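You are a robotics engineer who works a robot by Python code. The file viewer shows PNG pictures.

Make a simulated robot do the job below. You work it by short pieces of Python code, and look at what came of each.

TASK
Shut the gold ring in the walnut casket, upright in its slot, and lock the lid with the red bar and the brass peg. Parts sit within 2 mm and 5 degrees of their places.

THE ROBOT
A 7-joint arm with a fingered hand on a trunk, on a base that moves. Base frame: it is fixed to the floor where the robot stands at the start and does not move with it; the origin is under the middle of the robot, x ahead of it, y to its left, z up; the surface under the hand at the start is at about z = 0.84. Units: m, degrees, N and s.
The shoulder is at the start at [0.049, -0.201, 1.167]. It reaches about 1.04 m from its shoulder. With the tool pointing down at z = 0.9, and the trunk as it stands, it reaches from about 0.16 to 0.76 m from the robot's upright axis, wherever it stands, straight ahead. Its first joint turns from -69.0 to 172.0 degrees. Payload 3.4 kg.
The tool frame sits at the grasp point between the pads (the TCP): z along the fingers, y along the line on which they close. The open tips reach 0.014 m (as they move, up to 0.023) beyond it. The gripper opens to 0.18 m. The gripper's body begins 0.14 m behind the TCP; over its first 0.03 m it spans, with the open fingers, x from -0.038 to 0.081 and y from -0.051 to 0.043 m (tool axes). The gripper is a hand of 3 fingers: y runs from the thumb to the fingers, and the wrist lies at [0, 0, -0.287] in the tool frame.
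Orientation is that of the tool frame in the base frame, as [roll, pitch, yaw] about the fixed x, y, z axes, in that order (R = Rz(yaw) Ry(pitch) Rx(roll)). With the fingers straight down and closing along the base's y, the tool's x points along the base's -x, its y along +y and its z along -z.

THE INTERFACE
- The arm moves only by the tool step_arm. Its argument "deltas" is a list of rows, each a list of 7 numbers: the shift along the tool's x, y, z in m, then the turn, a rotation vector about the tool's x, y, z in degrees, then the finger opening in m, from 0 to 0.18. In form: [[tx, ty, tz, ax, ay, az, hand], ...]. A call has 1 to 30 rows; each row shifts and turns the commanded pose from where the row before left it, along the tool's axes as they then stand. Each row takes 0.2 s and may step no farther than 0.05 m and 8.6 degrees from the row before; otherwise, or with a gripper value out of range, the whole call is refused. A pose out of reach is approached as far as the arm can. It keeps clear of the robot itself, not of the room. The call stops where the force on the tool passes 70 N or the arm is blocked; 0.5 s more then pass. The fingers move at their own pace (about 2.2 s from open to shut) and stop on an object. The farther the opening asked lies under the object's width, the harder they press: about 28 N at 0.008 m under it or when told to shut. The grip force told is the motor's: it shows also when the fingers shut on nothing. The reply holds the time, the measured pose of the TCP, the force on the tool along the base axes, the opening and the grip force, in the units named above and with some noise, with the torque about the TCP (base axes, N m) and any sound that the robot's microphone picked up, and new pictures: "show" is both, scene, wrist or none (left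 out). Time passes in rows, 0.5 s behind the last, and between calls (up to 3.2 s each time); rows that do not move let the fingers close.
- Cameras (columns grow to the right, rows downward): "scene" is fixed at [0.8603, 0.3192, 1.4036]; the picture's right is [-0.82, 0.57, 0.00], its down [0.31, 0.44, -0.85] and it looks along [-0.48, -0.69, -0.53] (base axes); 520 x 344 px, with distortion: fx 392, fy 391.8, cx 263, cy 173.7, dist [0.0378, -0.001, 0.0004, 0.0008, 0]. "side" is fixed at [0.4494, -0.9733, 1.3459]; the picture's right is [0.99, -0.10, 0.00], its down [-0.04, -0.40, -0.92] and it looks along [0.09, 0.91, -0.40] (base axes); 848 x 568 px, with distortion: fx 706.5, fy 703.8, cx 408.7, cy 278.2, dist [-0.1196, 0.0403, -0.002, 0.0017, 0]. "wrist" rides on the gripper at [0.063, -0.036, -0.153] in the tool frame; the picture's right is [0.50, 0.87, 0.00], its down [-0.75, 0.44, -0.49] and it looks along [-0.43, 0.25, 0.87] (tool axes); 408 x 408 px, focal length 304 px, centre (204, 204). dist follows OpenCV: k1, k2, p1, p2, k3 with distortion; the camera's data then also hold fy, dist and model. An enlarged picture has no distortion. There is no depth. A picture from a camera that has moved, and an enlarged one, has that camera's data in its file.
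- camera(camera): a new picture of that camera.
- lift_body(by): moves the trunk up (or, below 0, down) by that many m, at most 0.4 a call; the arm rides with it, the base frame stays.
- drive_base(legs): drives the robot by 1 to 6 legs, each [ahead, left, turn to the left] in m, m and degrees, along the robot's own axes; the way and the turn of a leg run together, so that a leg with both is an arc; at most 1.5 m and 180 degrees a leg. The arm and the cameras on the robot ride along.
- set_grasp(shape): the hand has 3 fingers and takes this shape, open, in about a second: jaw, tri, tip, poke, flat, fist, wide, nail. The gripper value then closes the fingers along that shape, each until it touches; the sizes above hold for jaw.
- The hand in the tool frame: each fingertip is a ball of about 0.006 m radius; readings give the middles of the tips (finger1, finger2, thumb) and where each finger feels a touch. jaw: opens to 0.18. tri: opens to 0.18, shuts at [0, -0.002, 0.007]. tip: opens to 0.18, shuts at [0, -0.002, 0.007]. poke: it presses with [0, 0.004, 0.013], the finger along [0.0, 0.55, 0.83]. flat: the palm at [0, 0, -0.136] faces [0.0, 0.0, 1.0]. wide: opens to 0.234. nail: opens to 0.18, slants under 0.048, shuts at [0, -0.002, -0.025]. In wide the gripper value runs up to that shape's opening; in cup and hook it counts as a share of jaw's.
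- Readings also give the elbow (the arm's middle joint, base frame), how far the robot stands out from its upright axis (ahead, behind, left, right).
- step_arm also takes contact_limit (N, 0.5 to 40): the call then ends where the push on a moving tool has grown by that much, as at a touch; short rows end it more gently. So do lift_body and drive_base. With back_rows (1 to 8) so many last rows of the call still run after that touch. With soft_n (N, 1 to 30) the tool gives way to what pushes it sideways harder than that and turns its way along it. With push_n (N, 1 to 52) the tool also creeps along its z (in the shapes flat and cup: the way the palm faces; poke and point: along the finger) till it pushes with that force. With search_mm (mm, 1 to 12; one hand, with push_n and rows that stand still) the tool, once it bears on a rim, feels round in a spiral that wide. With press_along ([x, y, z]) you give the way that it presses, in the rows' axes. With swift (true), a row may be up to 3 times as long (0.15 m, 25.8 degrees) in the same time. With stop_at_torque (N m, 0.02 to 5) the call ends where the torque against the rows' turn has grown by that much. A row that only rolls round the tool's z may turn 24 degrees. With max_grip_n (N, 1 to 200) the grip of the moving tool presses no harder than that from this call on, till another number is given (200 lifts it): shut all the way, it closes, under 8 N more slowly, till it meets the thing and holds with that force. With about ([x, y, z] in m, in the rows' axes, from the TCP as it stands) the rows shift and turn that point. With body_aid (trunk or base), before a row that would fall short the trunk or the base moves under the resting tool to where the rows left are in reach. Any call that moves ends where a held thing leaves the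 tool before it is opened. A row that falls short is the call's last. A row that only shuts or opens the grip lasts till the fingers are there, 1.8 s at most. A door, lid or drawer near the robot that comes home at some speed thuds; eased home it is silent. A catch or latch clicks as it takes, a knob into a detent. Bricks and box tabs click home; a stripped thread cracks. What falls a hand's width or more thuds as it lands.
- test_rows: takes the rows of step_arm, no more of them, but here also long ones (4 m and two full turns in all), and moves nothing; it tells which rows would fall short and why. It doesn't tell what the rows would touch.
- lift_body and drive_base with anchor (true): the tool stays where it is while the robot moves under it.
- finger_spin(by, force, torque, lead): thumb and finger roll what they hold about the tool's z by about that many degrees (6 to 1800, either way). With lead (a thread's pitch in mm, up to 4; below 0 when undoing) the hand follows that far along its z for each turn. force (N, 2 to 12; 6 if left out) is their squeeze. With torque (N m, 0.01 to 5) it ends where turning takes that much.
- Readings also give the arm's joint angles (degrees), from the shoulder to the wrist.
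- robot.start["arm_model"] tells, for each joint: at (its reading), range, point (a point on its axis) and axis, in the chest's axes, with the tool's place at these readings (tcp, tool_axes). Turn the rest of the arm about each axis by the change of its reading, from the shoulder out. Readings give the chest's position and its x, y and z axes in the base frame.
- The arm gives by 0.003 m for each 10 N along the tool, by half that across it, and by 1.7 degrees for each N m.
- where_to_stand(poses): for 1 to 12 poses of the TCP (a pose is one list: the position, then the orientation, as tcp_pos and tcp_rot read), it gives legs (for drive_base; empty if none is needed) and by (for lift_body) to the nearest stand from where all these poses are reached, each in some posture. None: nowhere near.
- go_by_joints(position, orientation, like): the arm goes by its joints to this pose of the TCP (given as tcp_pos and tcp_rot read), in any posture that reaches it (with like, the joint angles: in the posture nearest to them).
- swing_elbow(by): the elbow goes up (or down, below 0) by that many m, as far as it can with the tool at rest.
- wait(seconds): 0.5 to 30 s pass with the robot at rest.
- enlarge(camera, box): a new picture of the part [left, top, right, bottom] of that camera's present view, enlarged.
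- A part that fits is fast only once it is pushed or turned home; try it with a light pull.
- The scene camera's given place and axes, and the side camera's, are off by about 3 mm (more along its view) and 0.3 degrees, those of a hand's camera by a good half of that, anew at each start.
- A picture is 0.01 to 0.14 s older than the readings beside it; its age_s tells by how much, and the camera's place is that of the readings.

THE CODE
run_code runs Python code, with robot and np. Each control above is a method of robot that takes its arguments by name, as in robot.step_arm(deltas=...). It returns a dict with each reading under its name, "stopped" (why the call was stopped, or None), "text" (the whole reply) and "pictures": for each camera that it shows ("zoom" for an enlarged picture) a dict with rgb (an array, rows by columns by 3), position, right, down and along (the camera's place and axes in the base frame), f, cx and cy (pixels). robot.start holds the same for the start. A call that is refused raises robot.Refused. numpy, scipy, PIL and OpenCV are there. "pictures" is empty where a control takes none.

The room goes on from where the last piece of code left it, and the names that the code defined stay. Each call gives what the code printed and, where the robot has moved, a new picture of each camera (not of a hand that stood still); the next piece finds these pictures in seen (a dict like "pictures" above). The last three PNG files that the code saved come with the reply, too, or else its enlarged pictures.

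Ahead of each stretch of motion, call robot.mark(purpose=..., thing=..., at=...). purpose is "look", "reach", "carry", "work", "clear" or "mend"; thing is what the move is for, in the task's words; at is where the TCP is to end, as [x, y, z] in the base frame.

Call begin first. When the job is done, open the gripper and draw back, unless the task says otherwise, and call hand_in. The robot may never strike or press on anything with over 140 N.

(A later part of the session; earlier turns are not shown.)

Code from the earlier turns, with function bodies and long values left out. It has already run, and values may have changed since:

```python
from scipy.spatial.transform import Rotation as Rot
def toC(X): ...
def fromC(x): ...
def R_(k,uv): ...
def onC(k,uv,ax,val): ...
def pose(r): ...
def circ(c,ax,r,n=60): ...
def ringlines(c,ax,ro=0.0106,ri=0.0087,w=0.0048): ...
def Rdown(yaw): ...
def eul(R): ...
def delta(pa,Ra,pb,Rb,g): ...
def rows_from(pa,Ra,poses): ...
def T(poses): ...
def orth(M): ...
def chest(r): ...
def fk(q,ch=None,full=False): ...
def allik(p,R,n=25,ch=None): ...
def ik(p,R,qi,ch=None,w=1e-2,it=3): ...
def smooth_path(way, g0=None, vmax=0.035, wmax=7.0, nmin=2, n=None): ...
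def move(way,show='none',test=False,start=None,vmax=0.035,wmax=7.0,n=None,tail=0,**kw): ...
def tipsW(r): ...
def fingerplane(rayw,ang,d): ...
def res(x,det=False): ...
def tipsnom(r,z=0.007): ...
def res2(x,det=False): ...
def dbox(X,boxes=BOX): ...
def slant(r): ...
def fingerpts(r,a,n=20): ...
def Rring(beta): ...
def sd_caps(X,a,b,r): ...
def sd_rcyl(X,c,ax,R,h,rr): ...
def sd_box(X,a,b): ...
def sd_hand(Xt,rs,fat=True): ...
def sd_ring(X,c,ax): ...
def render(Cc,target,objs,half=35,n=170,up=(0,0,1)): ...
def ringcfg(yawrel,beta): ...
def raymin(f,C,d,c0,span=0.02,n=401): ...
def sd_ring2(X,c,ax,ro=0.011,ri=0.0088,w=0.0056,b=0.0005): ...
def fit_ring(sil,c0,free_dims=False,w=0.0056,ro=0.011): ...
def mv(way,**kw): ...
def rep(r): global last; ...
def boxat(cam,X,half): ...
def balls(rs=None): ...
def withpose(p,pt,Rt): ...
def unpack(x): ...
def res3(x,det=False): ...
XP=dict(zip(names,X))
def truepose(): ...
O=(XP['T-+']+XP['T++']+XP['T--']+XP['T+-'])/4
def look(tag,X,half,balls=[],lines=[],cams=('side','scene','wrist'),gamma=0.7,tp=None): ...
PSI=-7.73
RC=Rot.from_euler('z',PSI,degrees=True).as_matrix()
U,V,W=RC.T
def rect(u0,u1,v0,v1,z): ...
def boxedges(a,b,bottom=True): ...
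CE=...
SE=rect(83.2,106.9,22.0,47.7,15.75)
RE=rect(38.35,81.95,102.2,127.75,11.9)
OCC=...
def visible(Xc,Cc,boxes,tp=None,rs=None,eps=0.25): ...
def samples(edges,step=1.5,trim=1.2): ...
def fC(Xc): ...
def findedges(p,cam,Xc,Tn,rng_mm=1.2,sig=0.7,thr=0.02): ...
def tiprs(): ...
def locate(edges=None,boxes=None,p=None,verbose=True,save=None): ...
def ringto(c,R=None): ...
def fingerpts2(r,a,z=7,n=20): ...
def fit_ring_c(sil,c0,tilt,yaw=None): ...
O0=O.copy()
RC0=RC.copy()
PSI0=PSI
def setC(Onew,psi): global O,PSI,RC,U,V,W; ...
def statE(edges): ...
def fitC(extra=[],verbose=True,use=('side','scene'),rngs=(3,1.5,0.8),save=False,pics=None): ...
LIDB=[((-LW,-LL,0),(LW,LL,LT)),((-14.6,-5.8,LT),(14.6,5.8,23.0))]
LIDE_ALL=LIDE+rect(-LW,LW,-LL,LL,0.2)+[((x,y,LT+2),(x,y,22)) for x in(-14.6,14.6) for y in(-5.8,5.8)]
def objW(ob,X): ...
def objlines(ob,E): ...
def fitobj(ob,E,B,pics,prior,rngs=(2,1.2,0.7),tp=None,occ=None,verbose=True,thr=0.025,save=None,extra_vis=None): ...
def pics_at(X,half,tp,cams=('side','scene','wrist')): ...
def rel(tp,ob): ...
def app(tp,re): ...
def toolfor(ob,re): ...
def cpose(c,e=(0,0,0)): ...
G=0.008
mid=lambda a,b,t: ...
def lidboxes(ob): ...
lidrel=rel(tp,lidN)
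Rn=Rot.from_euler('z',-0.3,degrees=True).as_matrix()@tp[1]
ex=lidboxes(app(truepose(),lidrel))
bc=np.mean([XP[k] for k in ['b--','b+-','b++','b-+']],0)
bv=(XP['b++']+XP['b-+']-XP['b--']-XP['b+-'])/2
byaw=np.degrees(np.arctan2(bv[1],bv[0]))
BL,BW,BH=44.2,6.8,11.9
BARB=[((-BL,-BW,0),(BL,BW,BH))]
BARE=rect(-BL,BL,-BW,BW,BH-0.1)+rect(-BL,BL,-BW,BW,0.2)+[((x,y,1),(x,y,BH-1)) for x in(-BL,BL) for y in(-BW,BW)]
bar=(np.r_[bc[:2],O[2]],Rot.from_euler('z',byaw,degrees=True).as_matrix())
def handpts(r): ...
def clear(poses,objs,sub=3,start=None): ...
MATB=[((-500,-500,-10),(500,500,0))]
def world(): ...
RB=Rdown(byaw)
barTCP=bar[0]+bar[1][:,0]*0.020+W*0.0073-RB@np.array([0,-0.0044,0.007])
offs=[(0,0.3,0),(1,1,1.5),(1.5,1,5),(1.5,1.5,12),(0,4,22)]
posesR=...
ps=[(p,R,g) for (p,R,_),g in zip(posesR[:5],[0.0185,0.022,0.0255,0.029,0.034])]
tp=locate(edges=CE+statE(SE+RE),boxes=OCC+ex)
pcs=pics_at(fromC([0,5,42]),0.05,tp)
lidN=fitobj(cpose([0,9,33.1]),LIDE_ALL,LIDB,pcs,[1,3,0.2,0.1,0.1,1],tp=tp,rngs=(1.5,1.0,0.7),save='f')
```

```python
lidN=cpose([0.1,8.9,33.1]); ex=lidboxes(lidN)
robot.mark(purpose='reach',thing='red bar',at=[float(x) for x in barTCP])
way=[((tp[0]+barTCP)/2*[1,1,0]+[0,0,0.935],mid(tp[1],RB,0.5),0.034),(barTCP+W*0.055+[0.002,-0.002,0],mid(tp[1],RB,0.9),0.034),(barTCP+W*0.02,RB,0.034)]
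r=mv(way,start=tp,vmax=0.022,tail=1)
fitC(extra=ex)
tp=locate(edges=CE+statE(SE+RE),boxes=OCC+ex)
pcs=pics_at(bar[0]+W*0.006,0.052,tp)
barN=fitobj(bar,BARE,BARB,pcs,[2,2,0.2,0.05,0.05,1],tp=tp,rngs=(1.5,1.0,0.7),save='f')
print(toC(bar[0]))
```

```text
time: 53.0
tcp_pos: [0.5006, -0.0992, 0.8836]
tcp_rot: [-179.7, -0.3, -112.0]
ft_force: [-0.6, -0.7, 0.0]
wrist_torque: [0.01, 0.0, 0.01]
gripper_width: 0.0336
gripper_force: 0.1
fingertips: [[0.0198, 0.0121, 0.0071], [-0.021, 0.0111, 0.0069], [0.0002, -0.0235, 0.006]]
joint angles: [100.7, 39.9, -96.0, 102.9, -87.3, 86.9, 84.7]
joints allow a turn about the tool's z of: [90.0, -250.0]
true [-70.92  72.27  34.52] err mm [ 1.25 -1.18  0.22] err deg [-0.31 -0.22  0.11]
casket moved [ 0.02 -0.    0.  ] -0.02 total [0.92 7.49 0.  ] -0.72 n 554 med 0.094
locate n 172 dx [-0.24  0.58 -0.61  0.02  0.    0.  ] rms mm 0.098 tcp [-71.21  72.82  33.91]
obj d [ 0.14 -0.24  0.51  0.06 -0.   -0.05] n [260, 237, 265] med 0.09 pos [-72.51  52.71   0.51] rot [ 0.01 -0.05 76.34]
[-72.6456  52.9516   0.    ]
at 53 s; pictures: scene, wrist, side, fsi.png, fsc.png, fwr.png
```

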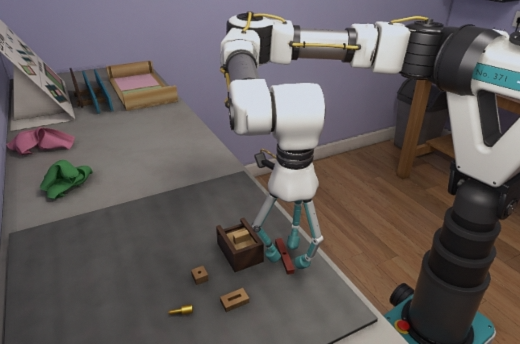

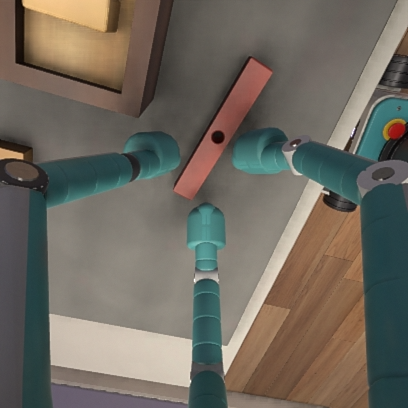

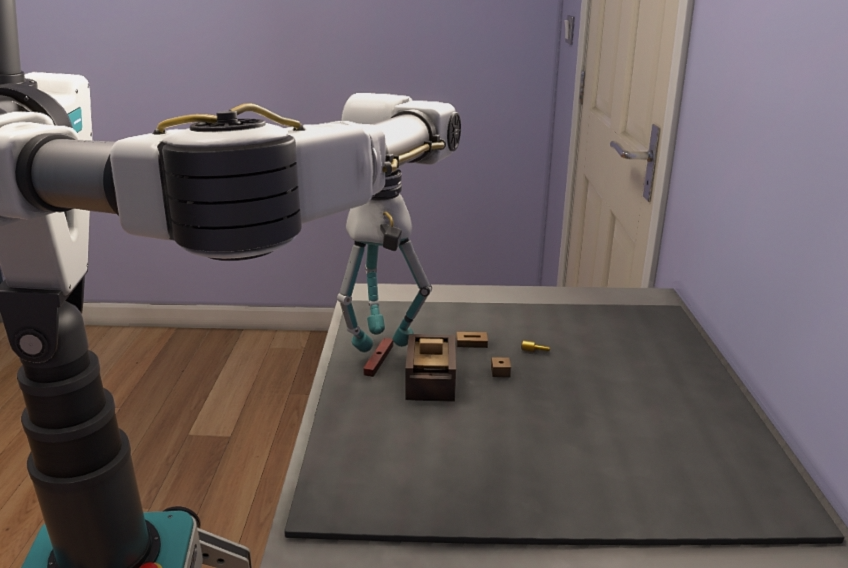

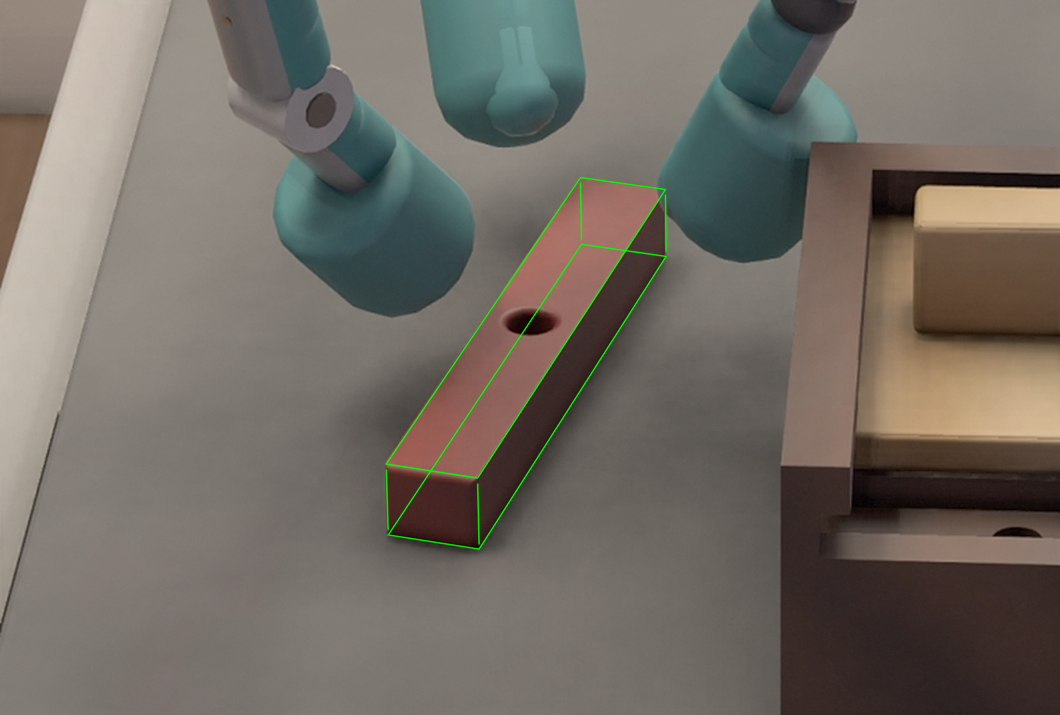

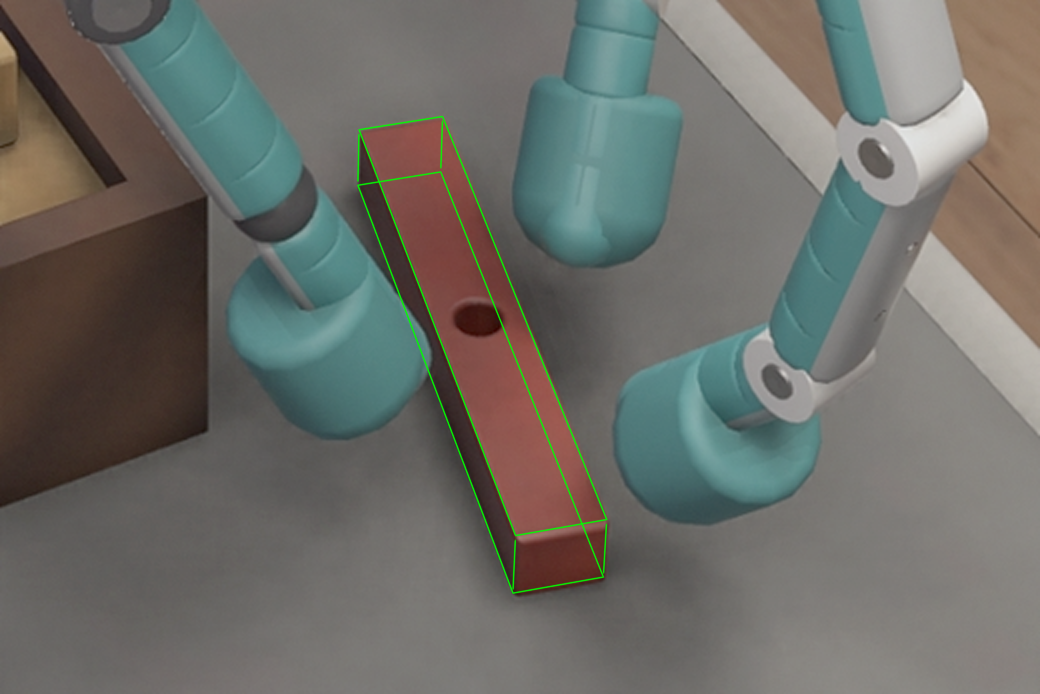

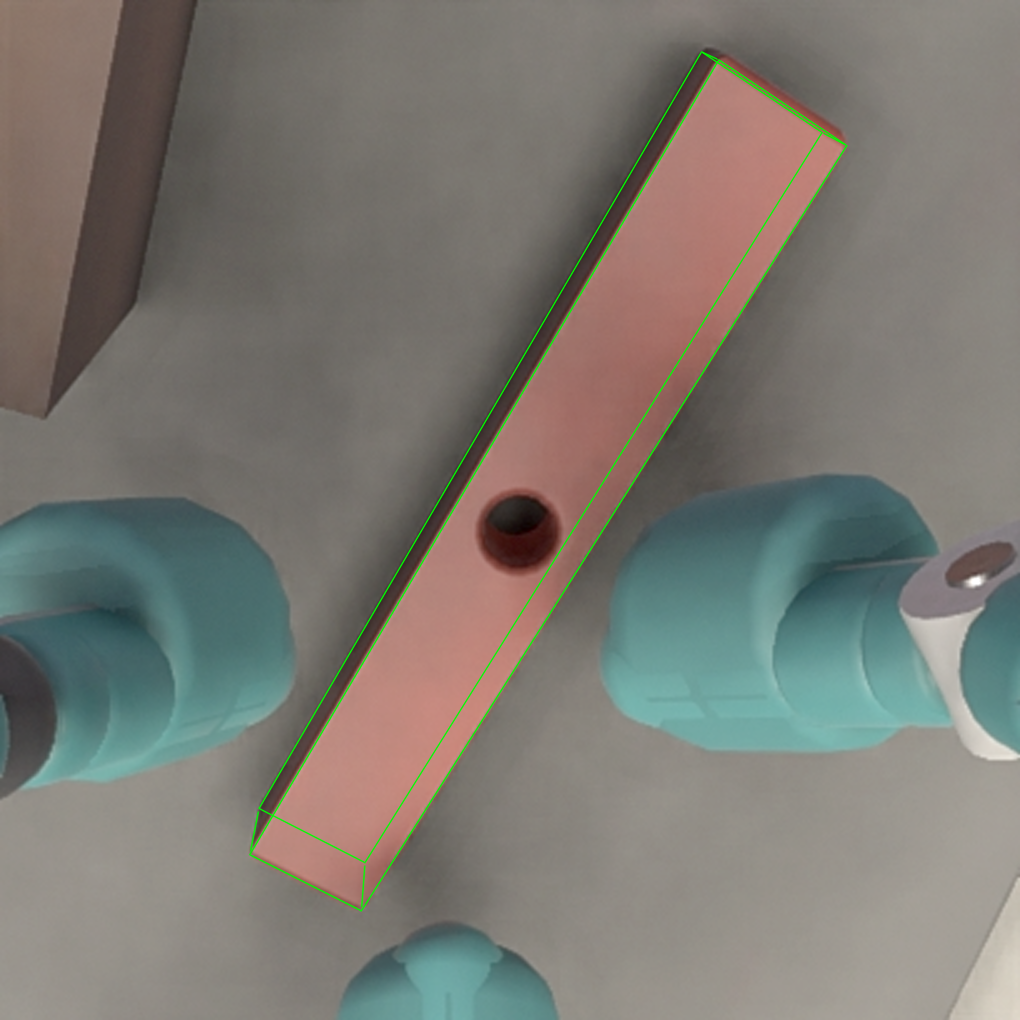

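```python
yawB=np.degrees(np.arctan2(barN[1][1,0],barN[1][0,0])); RB=Rdown(yawB)
barTCP=np.r_[barN[0][:2],O[2]]+barN[1][:,0]*0.020+W*0.0075-RB@np.array([0,-0.0046,0.007])
poses=smooth_path([(tp[0],tp[1],0.034),(barTCP,RB,0.034)],n=5)
G=0.009
rows=rows_from(*tp,poses)+[[0,0,0,0,0,0,0.034]]+[[0,0,0,0,0,0,G]]*3
r=rep(robot.step_arm(deltas=rows,max_grip_n=8))
tp=locate(edges=CE+statE(SE+RE),boxes=OCC+ex)
pcs=pics_at(bar[0]+W*0.006,0.052,tp)
barG=fitobj(barN,BARE,BARB,pcs,[2,2,1,3,3,2],tp=tp,rngs=(1.5,1.0,0.7),save='f')
barrel=rel(tp,barG); print(barrel[0]*1000)
```

```text
time: 55.7
tcp_pos: [0.499, -0.0985, 0.8638]
tcp_rot: [179.8, -0.1, -112.0]
ft_force: [0.7, -0.3, 0.4]
mean force: [0.2, -0.04, 0.28]
wrist_torque: [0.01, 0.01, 0.01]
gripper_width: 0.0157
gripper_force: 7.2
fingertips: [[0.005, 0.0074, 0.0051], [-0.0057, 0.0067, 0.0048], [-0.0006, -0.0153, 0.0075]]
touch: [[0.0036, 0.0038, 0.0079], [-0.0046, 0.0044, 0.0056], [0.0001, -0.0109, 0.0068]]
joint angles: [98.9, 40.0, -96.6, 102.9, -88.4, 85.4, 84.6]
joints allow a turn about the tool's z of: [90.0, -250.0]
locate n 132 dx [-0.75  0.03  0.02  0.    0.01 -0.  ] rms mm 0.12 tcp [-73.4   72.74  14.74]
obj d [-0.07 -0.1  -0.34 -0.6  -2.67  1.09] n [47, 68, 127] med 0.222 pos [-72.57  52.61   0.18] rot [-2.72 -0.07 77.43]
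[19.3167 -5.5715 14.6146]
at 56 s; pictures: scene, wrist, side, fsi.png, fsc.png, fwr.png
```

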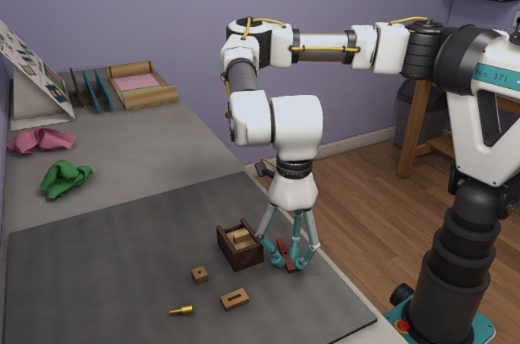

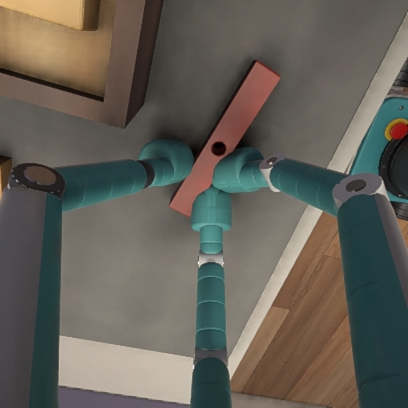

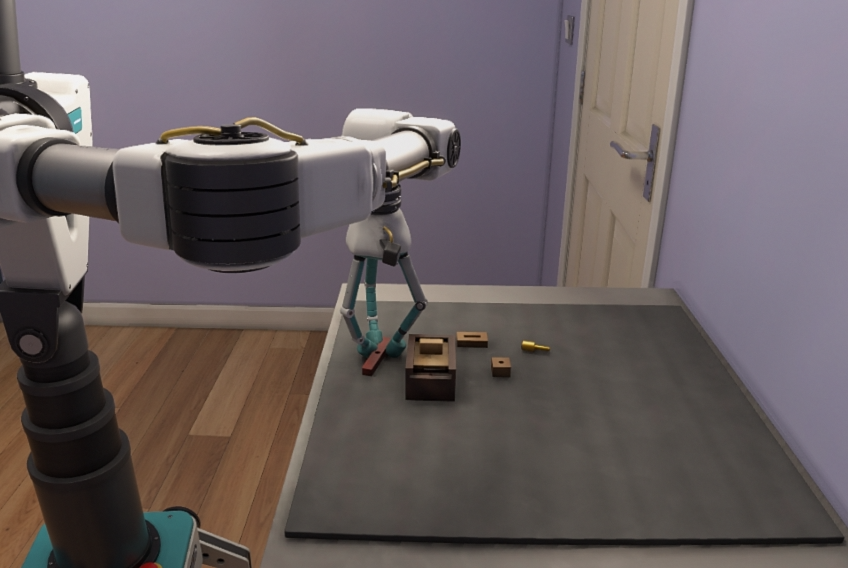

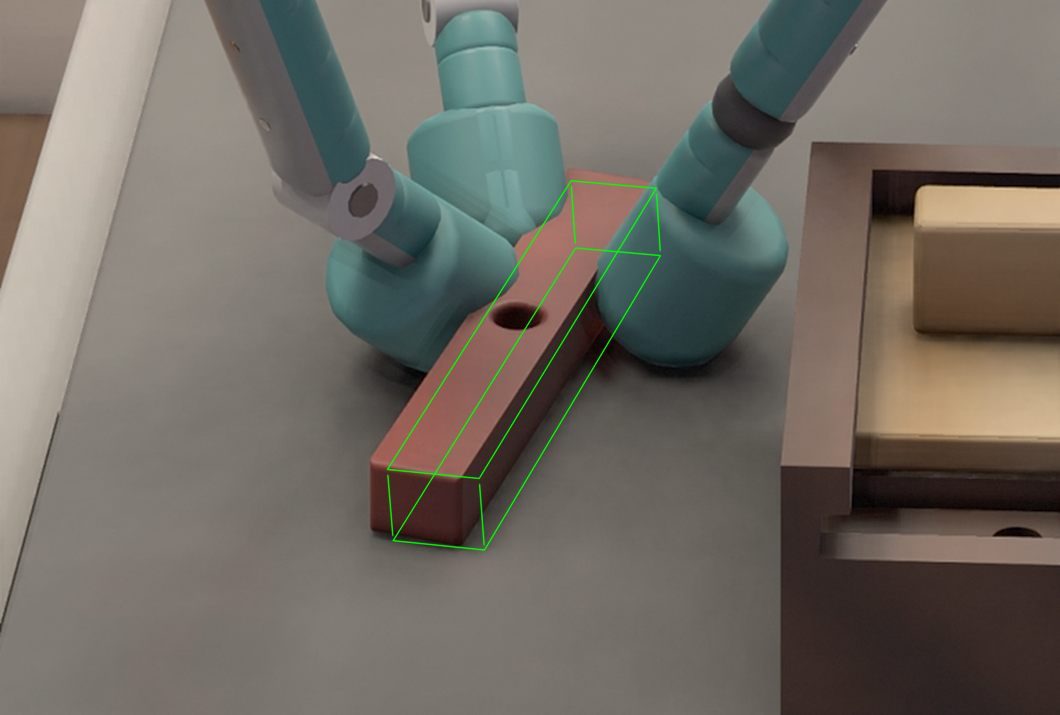

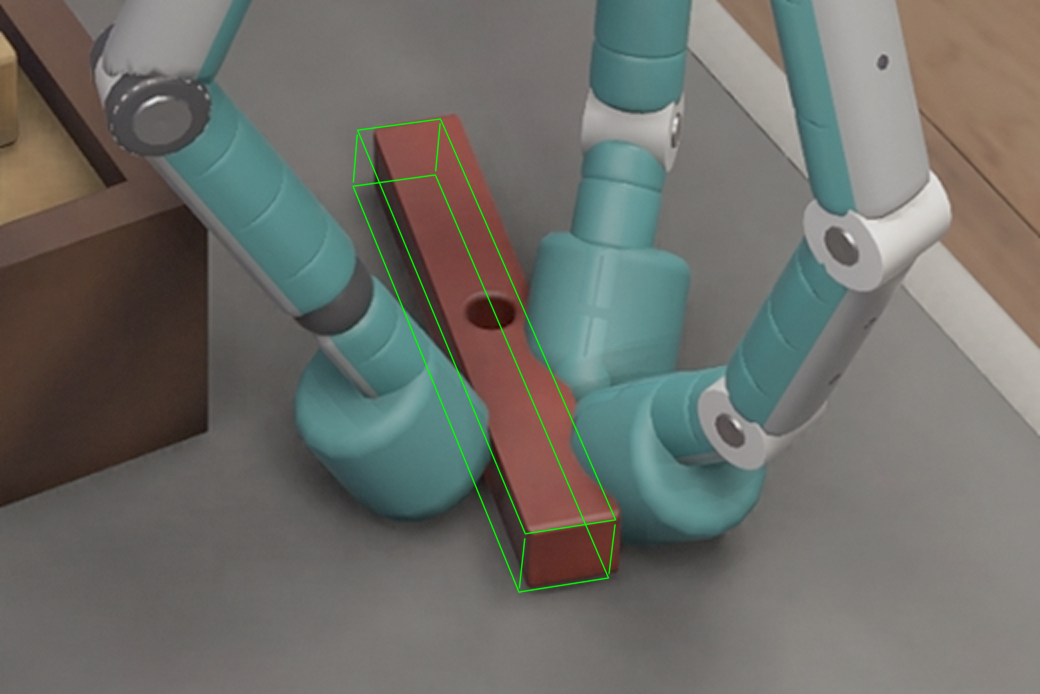

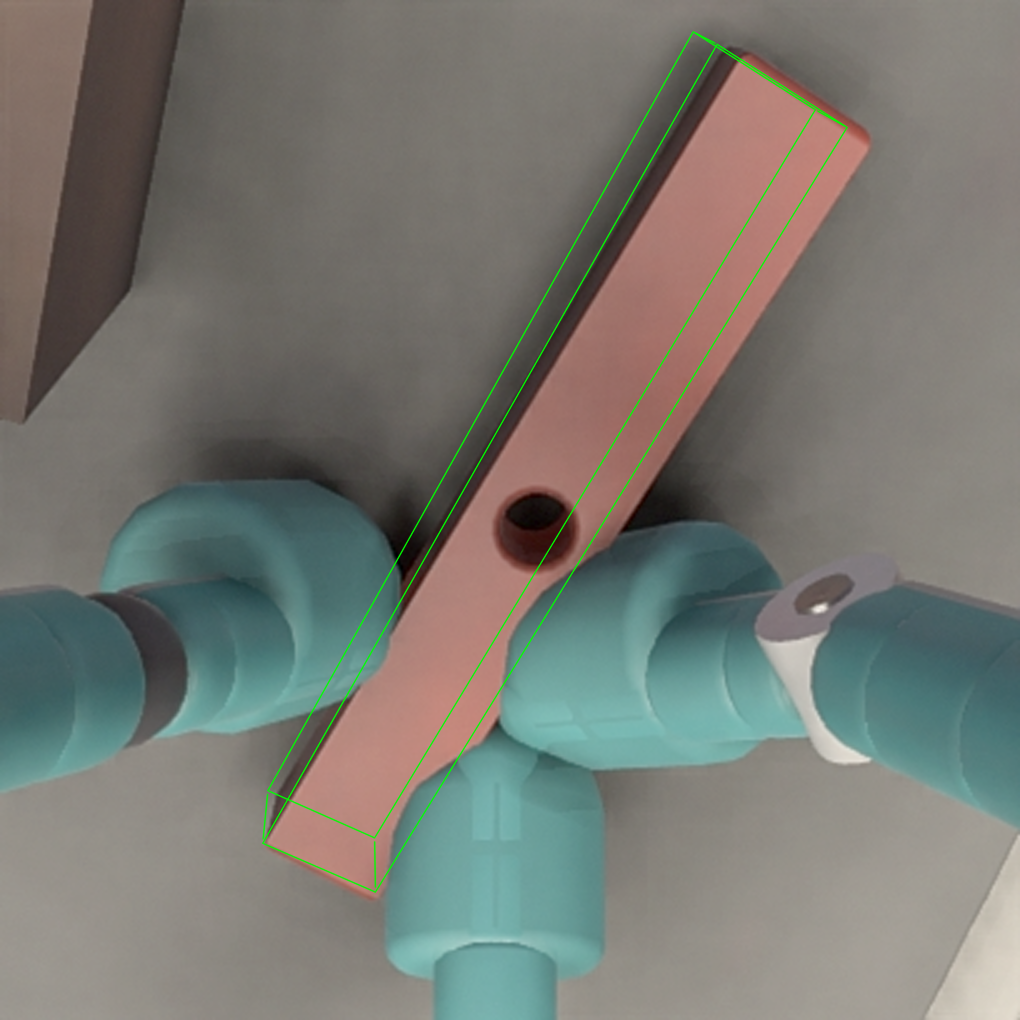

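```python
b0=(barN[0]+barN[1][:,1]*0.0019+W*0.001,Rot.from_euler('z',-1,degrees=True).as_matrix()@barN[1])
barG=fitobj(b0,BARE,BARB,pcs,[2,2,1,3,3,2],tp=tp,rngs=(1.6,1.2,1.0,0.7,0.6),save='f')
barrel=rel(tp,barG); print(barrel[0]*1000)
Ocur,pcur=O.copy(),PSI
setC(O0,PSI0)
print('window -u',[onC('w1',uv,0,-30.93).round(2) for uv in [(360,220),(426,264),(441,313),(375,270)]])
setC(Ocur,pcur)
```

```text
obj d [-0.3   0.03 -0.27  1.12  1.07  0.59] n [167, 161, 189] med 0.11 pos [-74.65  53.2    1.24] rot [ 1.33 -0.87 75.92]
[19.2375 -3.4072 13.5598]
window -u [array([-30.93, -38.3 ,  28.22]), array([-30.93, -23.46,  28.56]), array([-30.93, -23.66,  40.56]), array([-30.93, -38.29,  40.44])]
at 56 s; pictures: fsi.png, fsc.png, fwr.png
```

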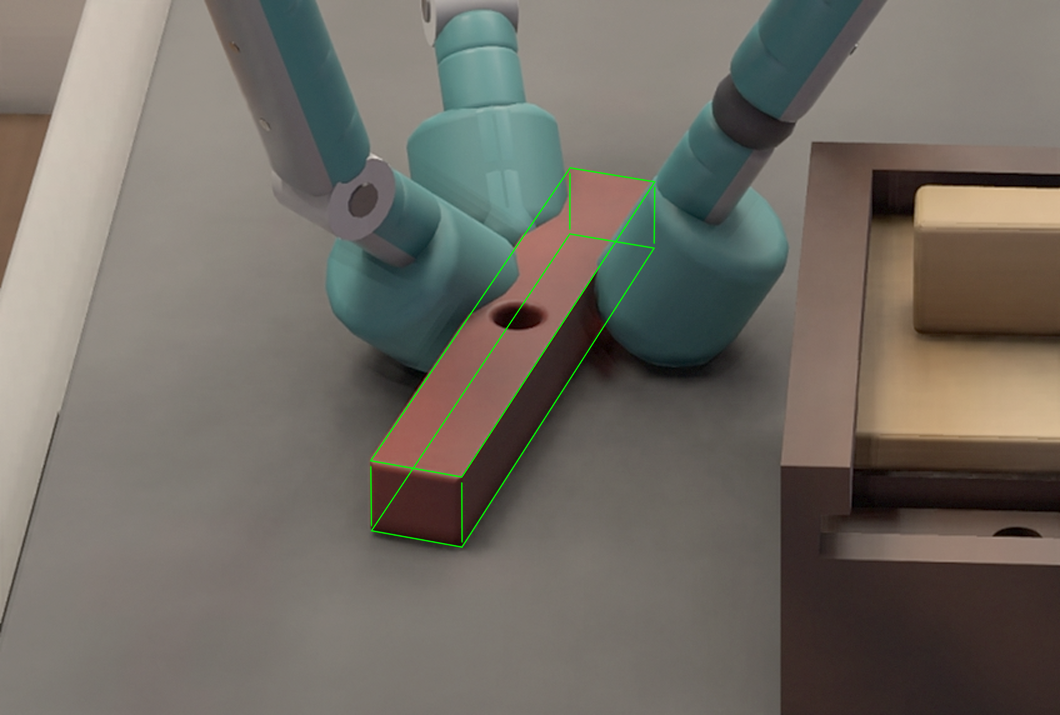

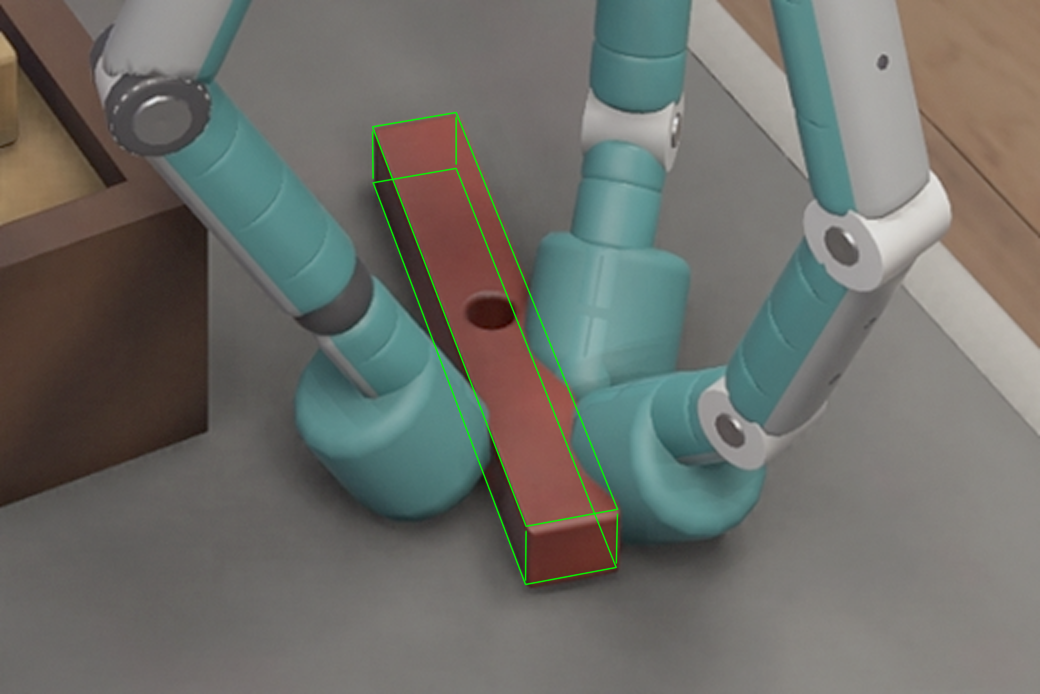

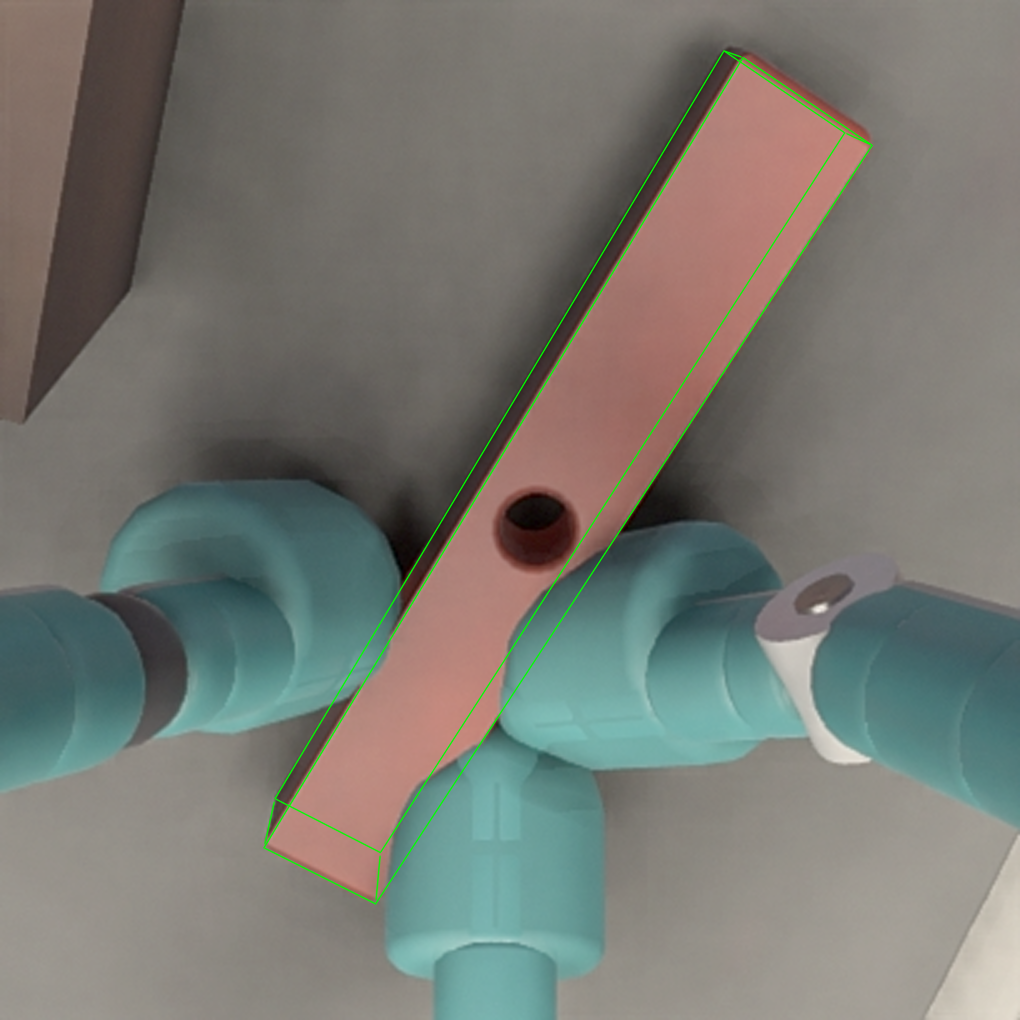

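```python
WIN=lambda u:[((u,-38.4,28.2),(u,-23.6,28.2)),((u,-23.6,28.2),(u,-23.6,41)),((u,-23.6,41),(u,-38.4,41)),((u,-38.4,41),(u,-38.4,28.2))]
look('a',fromC([28,-31,35]),0.02,[],[],cams=('scene',),gamma=0.45)
look('b',fromC([28,-31,35]),0.02,[],[fC(np.array(e)) for e in WIN(30.93)+CE],cams=('scene',),gamma=0.45)
```

```text
at 56 s; pictures: asc.png, bsc.png
```

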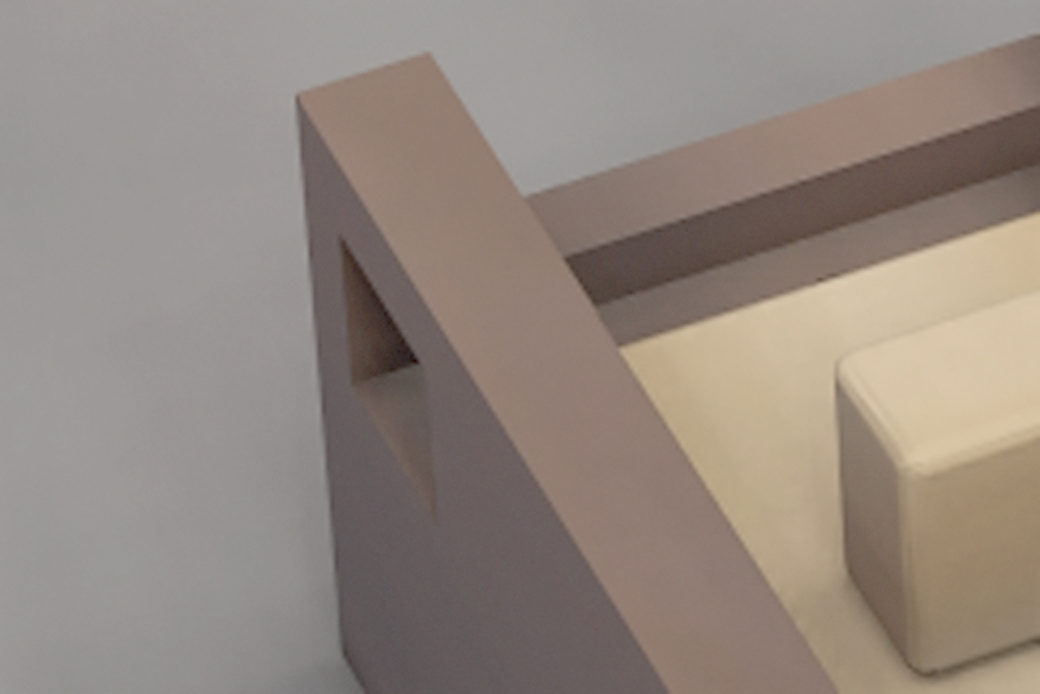

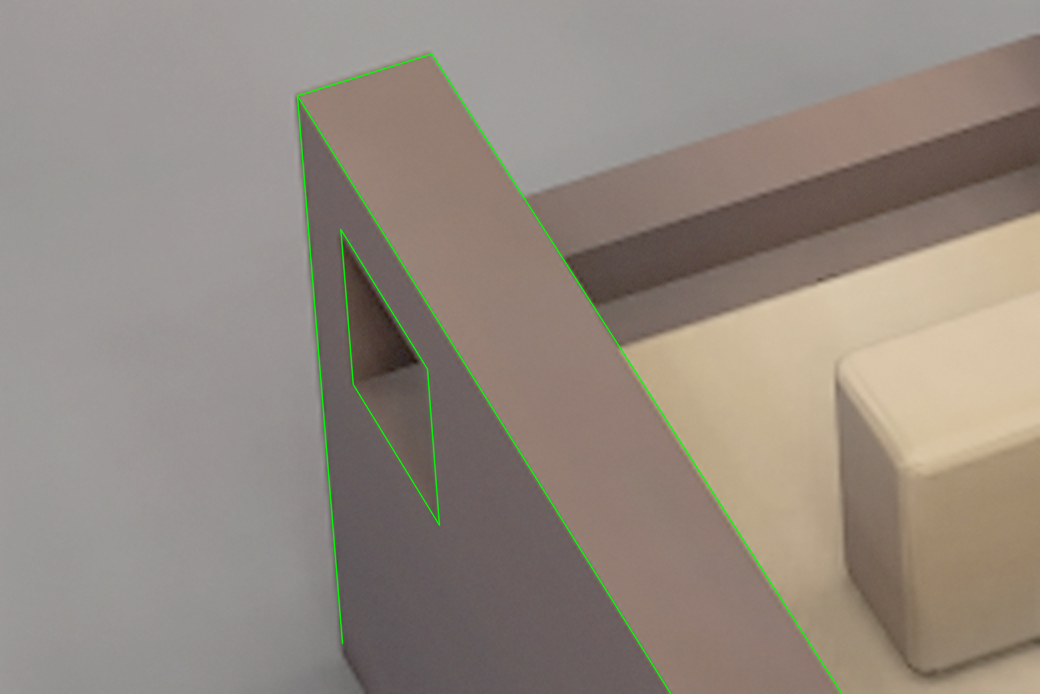

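```python
tgt=toolfor(cpose([87,-31,28.5]),barrel)
way=[(tp[0]+[0,0,0.012],tp[1],G),(fromC([-62,68,66]),mid(tp[1],tgt[1],0.08),G),(fromC([20,35,92]),mid(tp[1],tgt[1],0.52),G),(fromC([105,-20,72]),mid(tp[1],tgt[1],0.95),G),(tgt[0]+U*0.003+W*0.008,tgt[1],G),(tgt[0],tgt[1],G)]
poses=smooth_path([(tp[0],tp[1],G)]+way,vmax=0.024)
BP=np.array([(x,y,z) for x in np.linspace(-BL,BL,23) for y in(-BW,0,BW) for z in(0,BH)])
def heldclear(poses,re,pts,objs,start):
    seq=[start]+list(poses); out=[]
    for i in range(1,len(seq)):
        d=1e9
        for t in (0.25,.5,.75,1):
            o=app((seq[i-1][0]*(1-t)+seq[i][0]*t,mid(seq[i-1][1],seq[i][1],t)),re); Xw=objW(o,pts)
            d=min([d]+[dbox((Xw-ob[0])@ob[1]*1000,B).min() for ob,B in objs.values()])
        out.append(round(d,1))
    print('held',out)
w_=world(); w_.pop('bar')
heldclear(poses,barrel,BP,w_,tp); clear(poses,w_,start=(tp[0],tp[1],0.016))
print(len(poses),robot.test_rows(deltas=rows_from(*tp,poses))['text'])
```

```text
held [np.float64(1.3), np.float64(6.3), np.float64(18.6), np.float64(27.4), np.float64(21.3), np.float64(19.5), np.float64(22.7), np.float64(20.6), np.float64(21.5), np.float64(21.8), np.float64(20.1), np.float64(20.5), np.float64(18.5), np.float64(15.4), np.float64(13.0), np.float64(13.5), np.float64(11.9)]
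1 [-73.  73.  18.] 0.009 {'casket': '11.7(2)', 'lid': '18.3(2)', 'mat': '2.5(2)'}
2 [-73.  73.  28.] 0.009 {'casket': '13.0(2)', 'lid': '20.6(2)', 'mat': '8.1(2)'}
3 [-70.  71.  47.] 0.009 {'casket': '14.4(2)', 'lid': '24.0(2)', 'mat': '21.1(2)'}
4 [-62.  68.  66.] 0.009 {'casket': '20.0(2)'}
5 [-51.  64.  75.] 0.009 {'casket': '20.6(2)'}
6 [-35.  58.  82.] 0.009 {'casket': '19.9(2)'}
7 [-17.  51.  87.] 0.009 {'casket': '23.6(2)'}
8 [ 2. 43. 91.] 0.009 {}
9 [20. 35. 92.] 0.009 {}
10 [39. 25. 91.] 0.009 {}
11 [60. 13. 89.] 0.009 {}
12 [80.  0. 84.] 0.009 {}
13 [ 96. -11.  79.] 0.009 {}
14 [106. -21.  71.] 0.009 {}
15 [109. -27.  55.] 0.009 {}
16 [108. -27.  45.] 0.009 {}
17 [106. -27.  42.] 0.009 {}
17 every row is in reach
fingertips at the last pose, as now bent (base frame): [[0.657, -0.216, 0.886], [0.668, -0.218, 0.886], [0.659, -0.239, 0.885]]
at 56 s; pictures: scene, wrist, side
```

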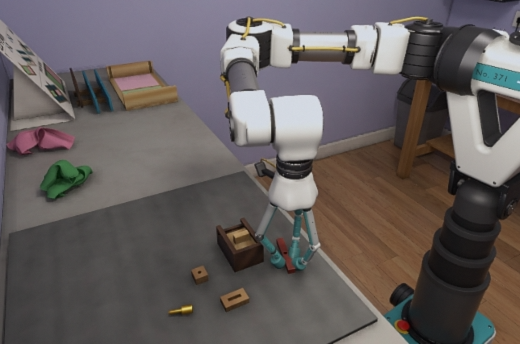

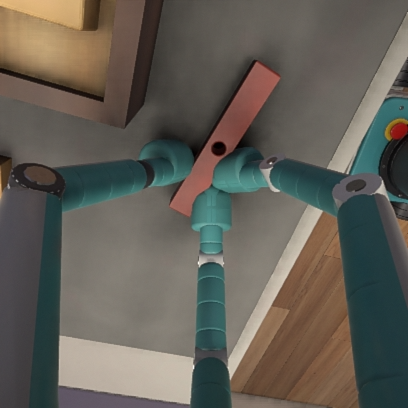

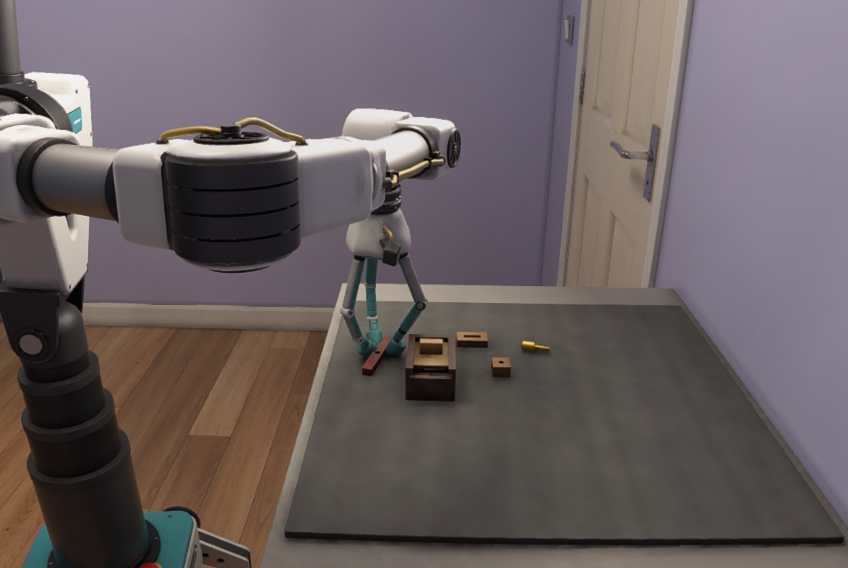

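```python
way=[(tp[0]+[0,0,0.012],tp[1],G),(fromC([-62,68,70]),mid(tp[1],tgt[1],0.08),G),(fromC([20,35,99]),mid(tp[1],tgt[1],0.52),G),(fromC([107,-20,76]),mid(tp[1],tgt[1],0.95),G),(tgt[0]+U*0.003+W*0.008,tgt[1],G),(tgt[0],tgt[1],G)]
robot.mark(purpose='carry',thing='red bar',at=[float(x) for x in toolfor(cpose([40,-31,28.4]),barrel)[0]])
r=mv(way,start=tp,vmax=0.022,tail=2)
def barboxes(ob):
    c=toC(ob[0]); return [(tuple(np.array(a)+c-1),tuple(np.array(b)+c+1)) for a,b in BARB]
exb=ex+barboxes(app(truepose(),barrel))
fitC(extra=exb)
tp=locate(edges=CE+statE(SE+RE),boxes=OCC[:7]+exb)
pcs=pics_at(app(tp,barrel)[0]+W*0.006-U*0.008,0.055,tp)
barH=fitobj(app(tp,barrel),BARE,BARB,pcs,[2,2,2,3,3,2],tp=tp,rngs=(3,2,1.2,1.0,0.7,0.6),save='f')
```

```text
time: 59.8
tcp_pos: [0.6621, -0.2234, 0.8912]
tcp_rot: [-179.0, -1.0, 172.3]
ft_force: [-0.5, -0.6, -1.5]
mean force: [-0.13, 0.22, -0.42]
wrist_torque: [0.01, 0.0, 0.0]
gripper_width: 0.0162
gripper_force: 7.9
fingertips: [[0.005, 0.0074, 0.0051], [-0.0057, 0.0067, 0.0048], [-0.0006, -0.0153, 0.0075]]
touch: [[0.0039, 0.0038, 0.0074], [-0.0055, 0.004, 0.0065], [-0.0006, -0.0115, 0.0071]]
joint angles: [101.6, 38.5, -98.7, 67.8, -84.3, 88.6, 126.6]
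joints allow a turn about the tool's z of: [40.0, -290.0]
true [107.02 -26.89  42.12] err mm [0.56 0.27 0.5 ] err deg [ 0.08 -0.16  0.22]
casket moved [-0.04  0.    0.  ] 0.03 total [0.88 7.49 0.  ] -0.69 n 606 med 0.101
locate n 174 dx [-0.29 -0.03  0.15 -0.01 -0.02 -0.11] rms mm 0.151 tcp [106.76 -26.97  42.26]
obj d [ 0.16  1.13 -0.45  8.18 -1.9   0.5 ] n [101, 57, 187] med 0.068 pos [ 87.51 -29.69  28.63] rot [ 8.24 -2.11  0.42]
at 60 s; pictures: scene, wrist, side, fsi.png, fsc.png, fwr.png
```

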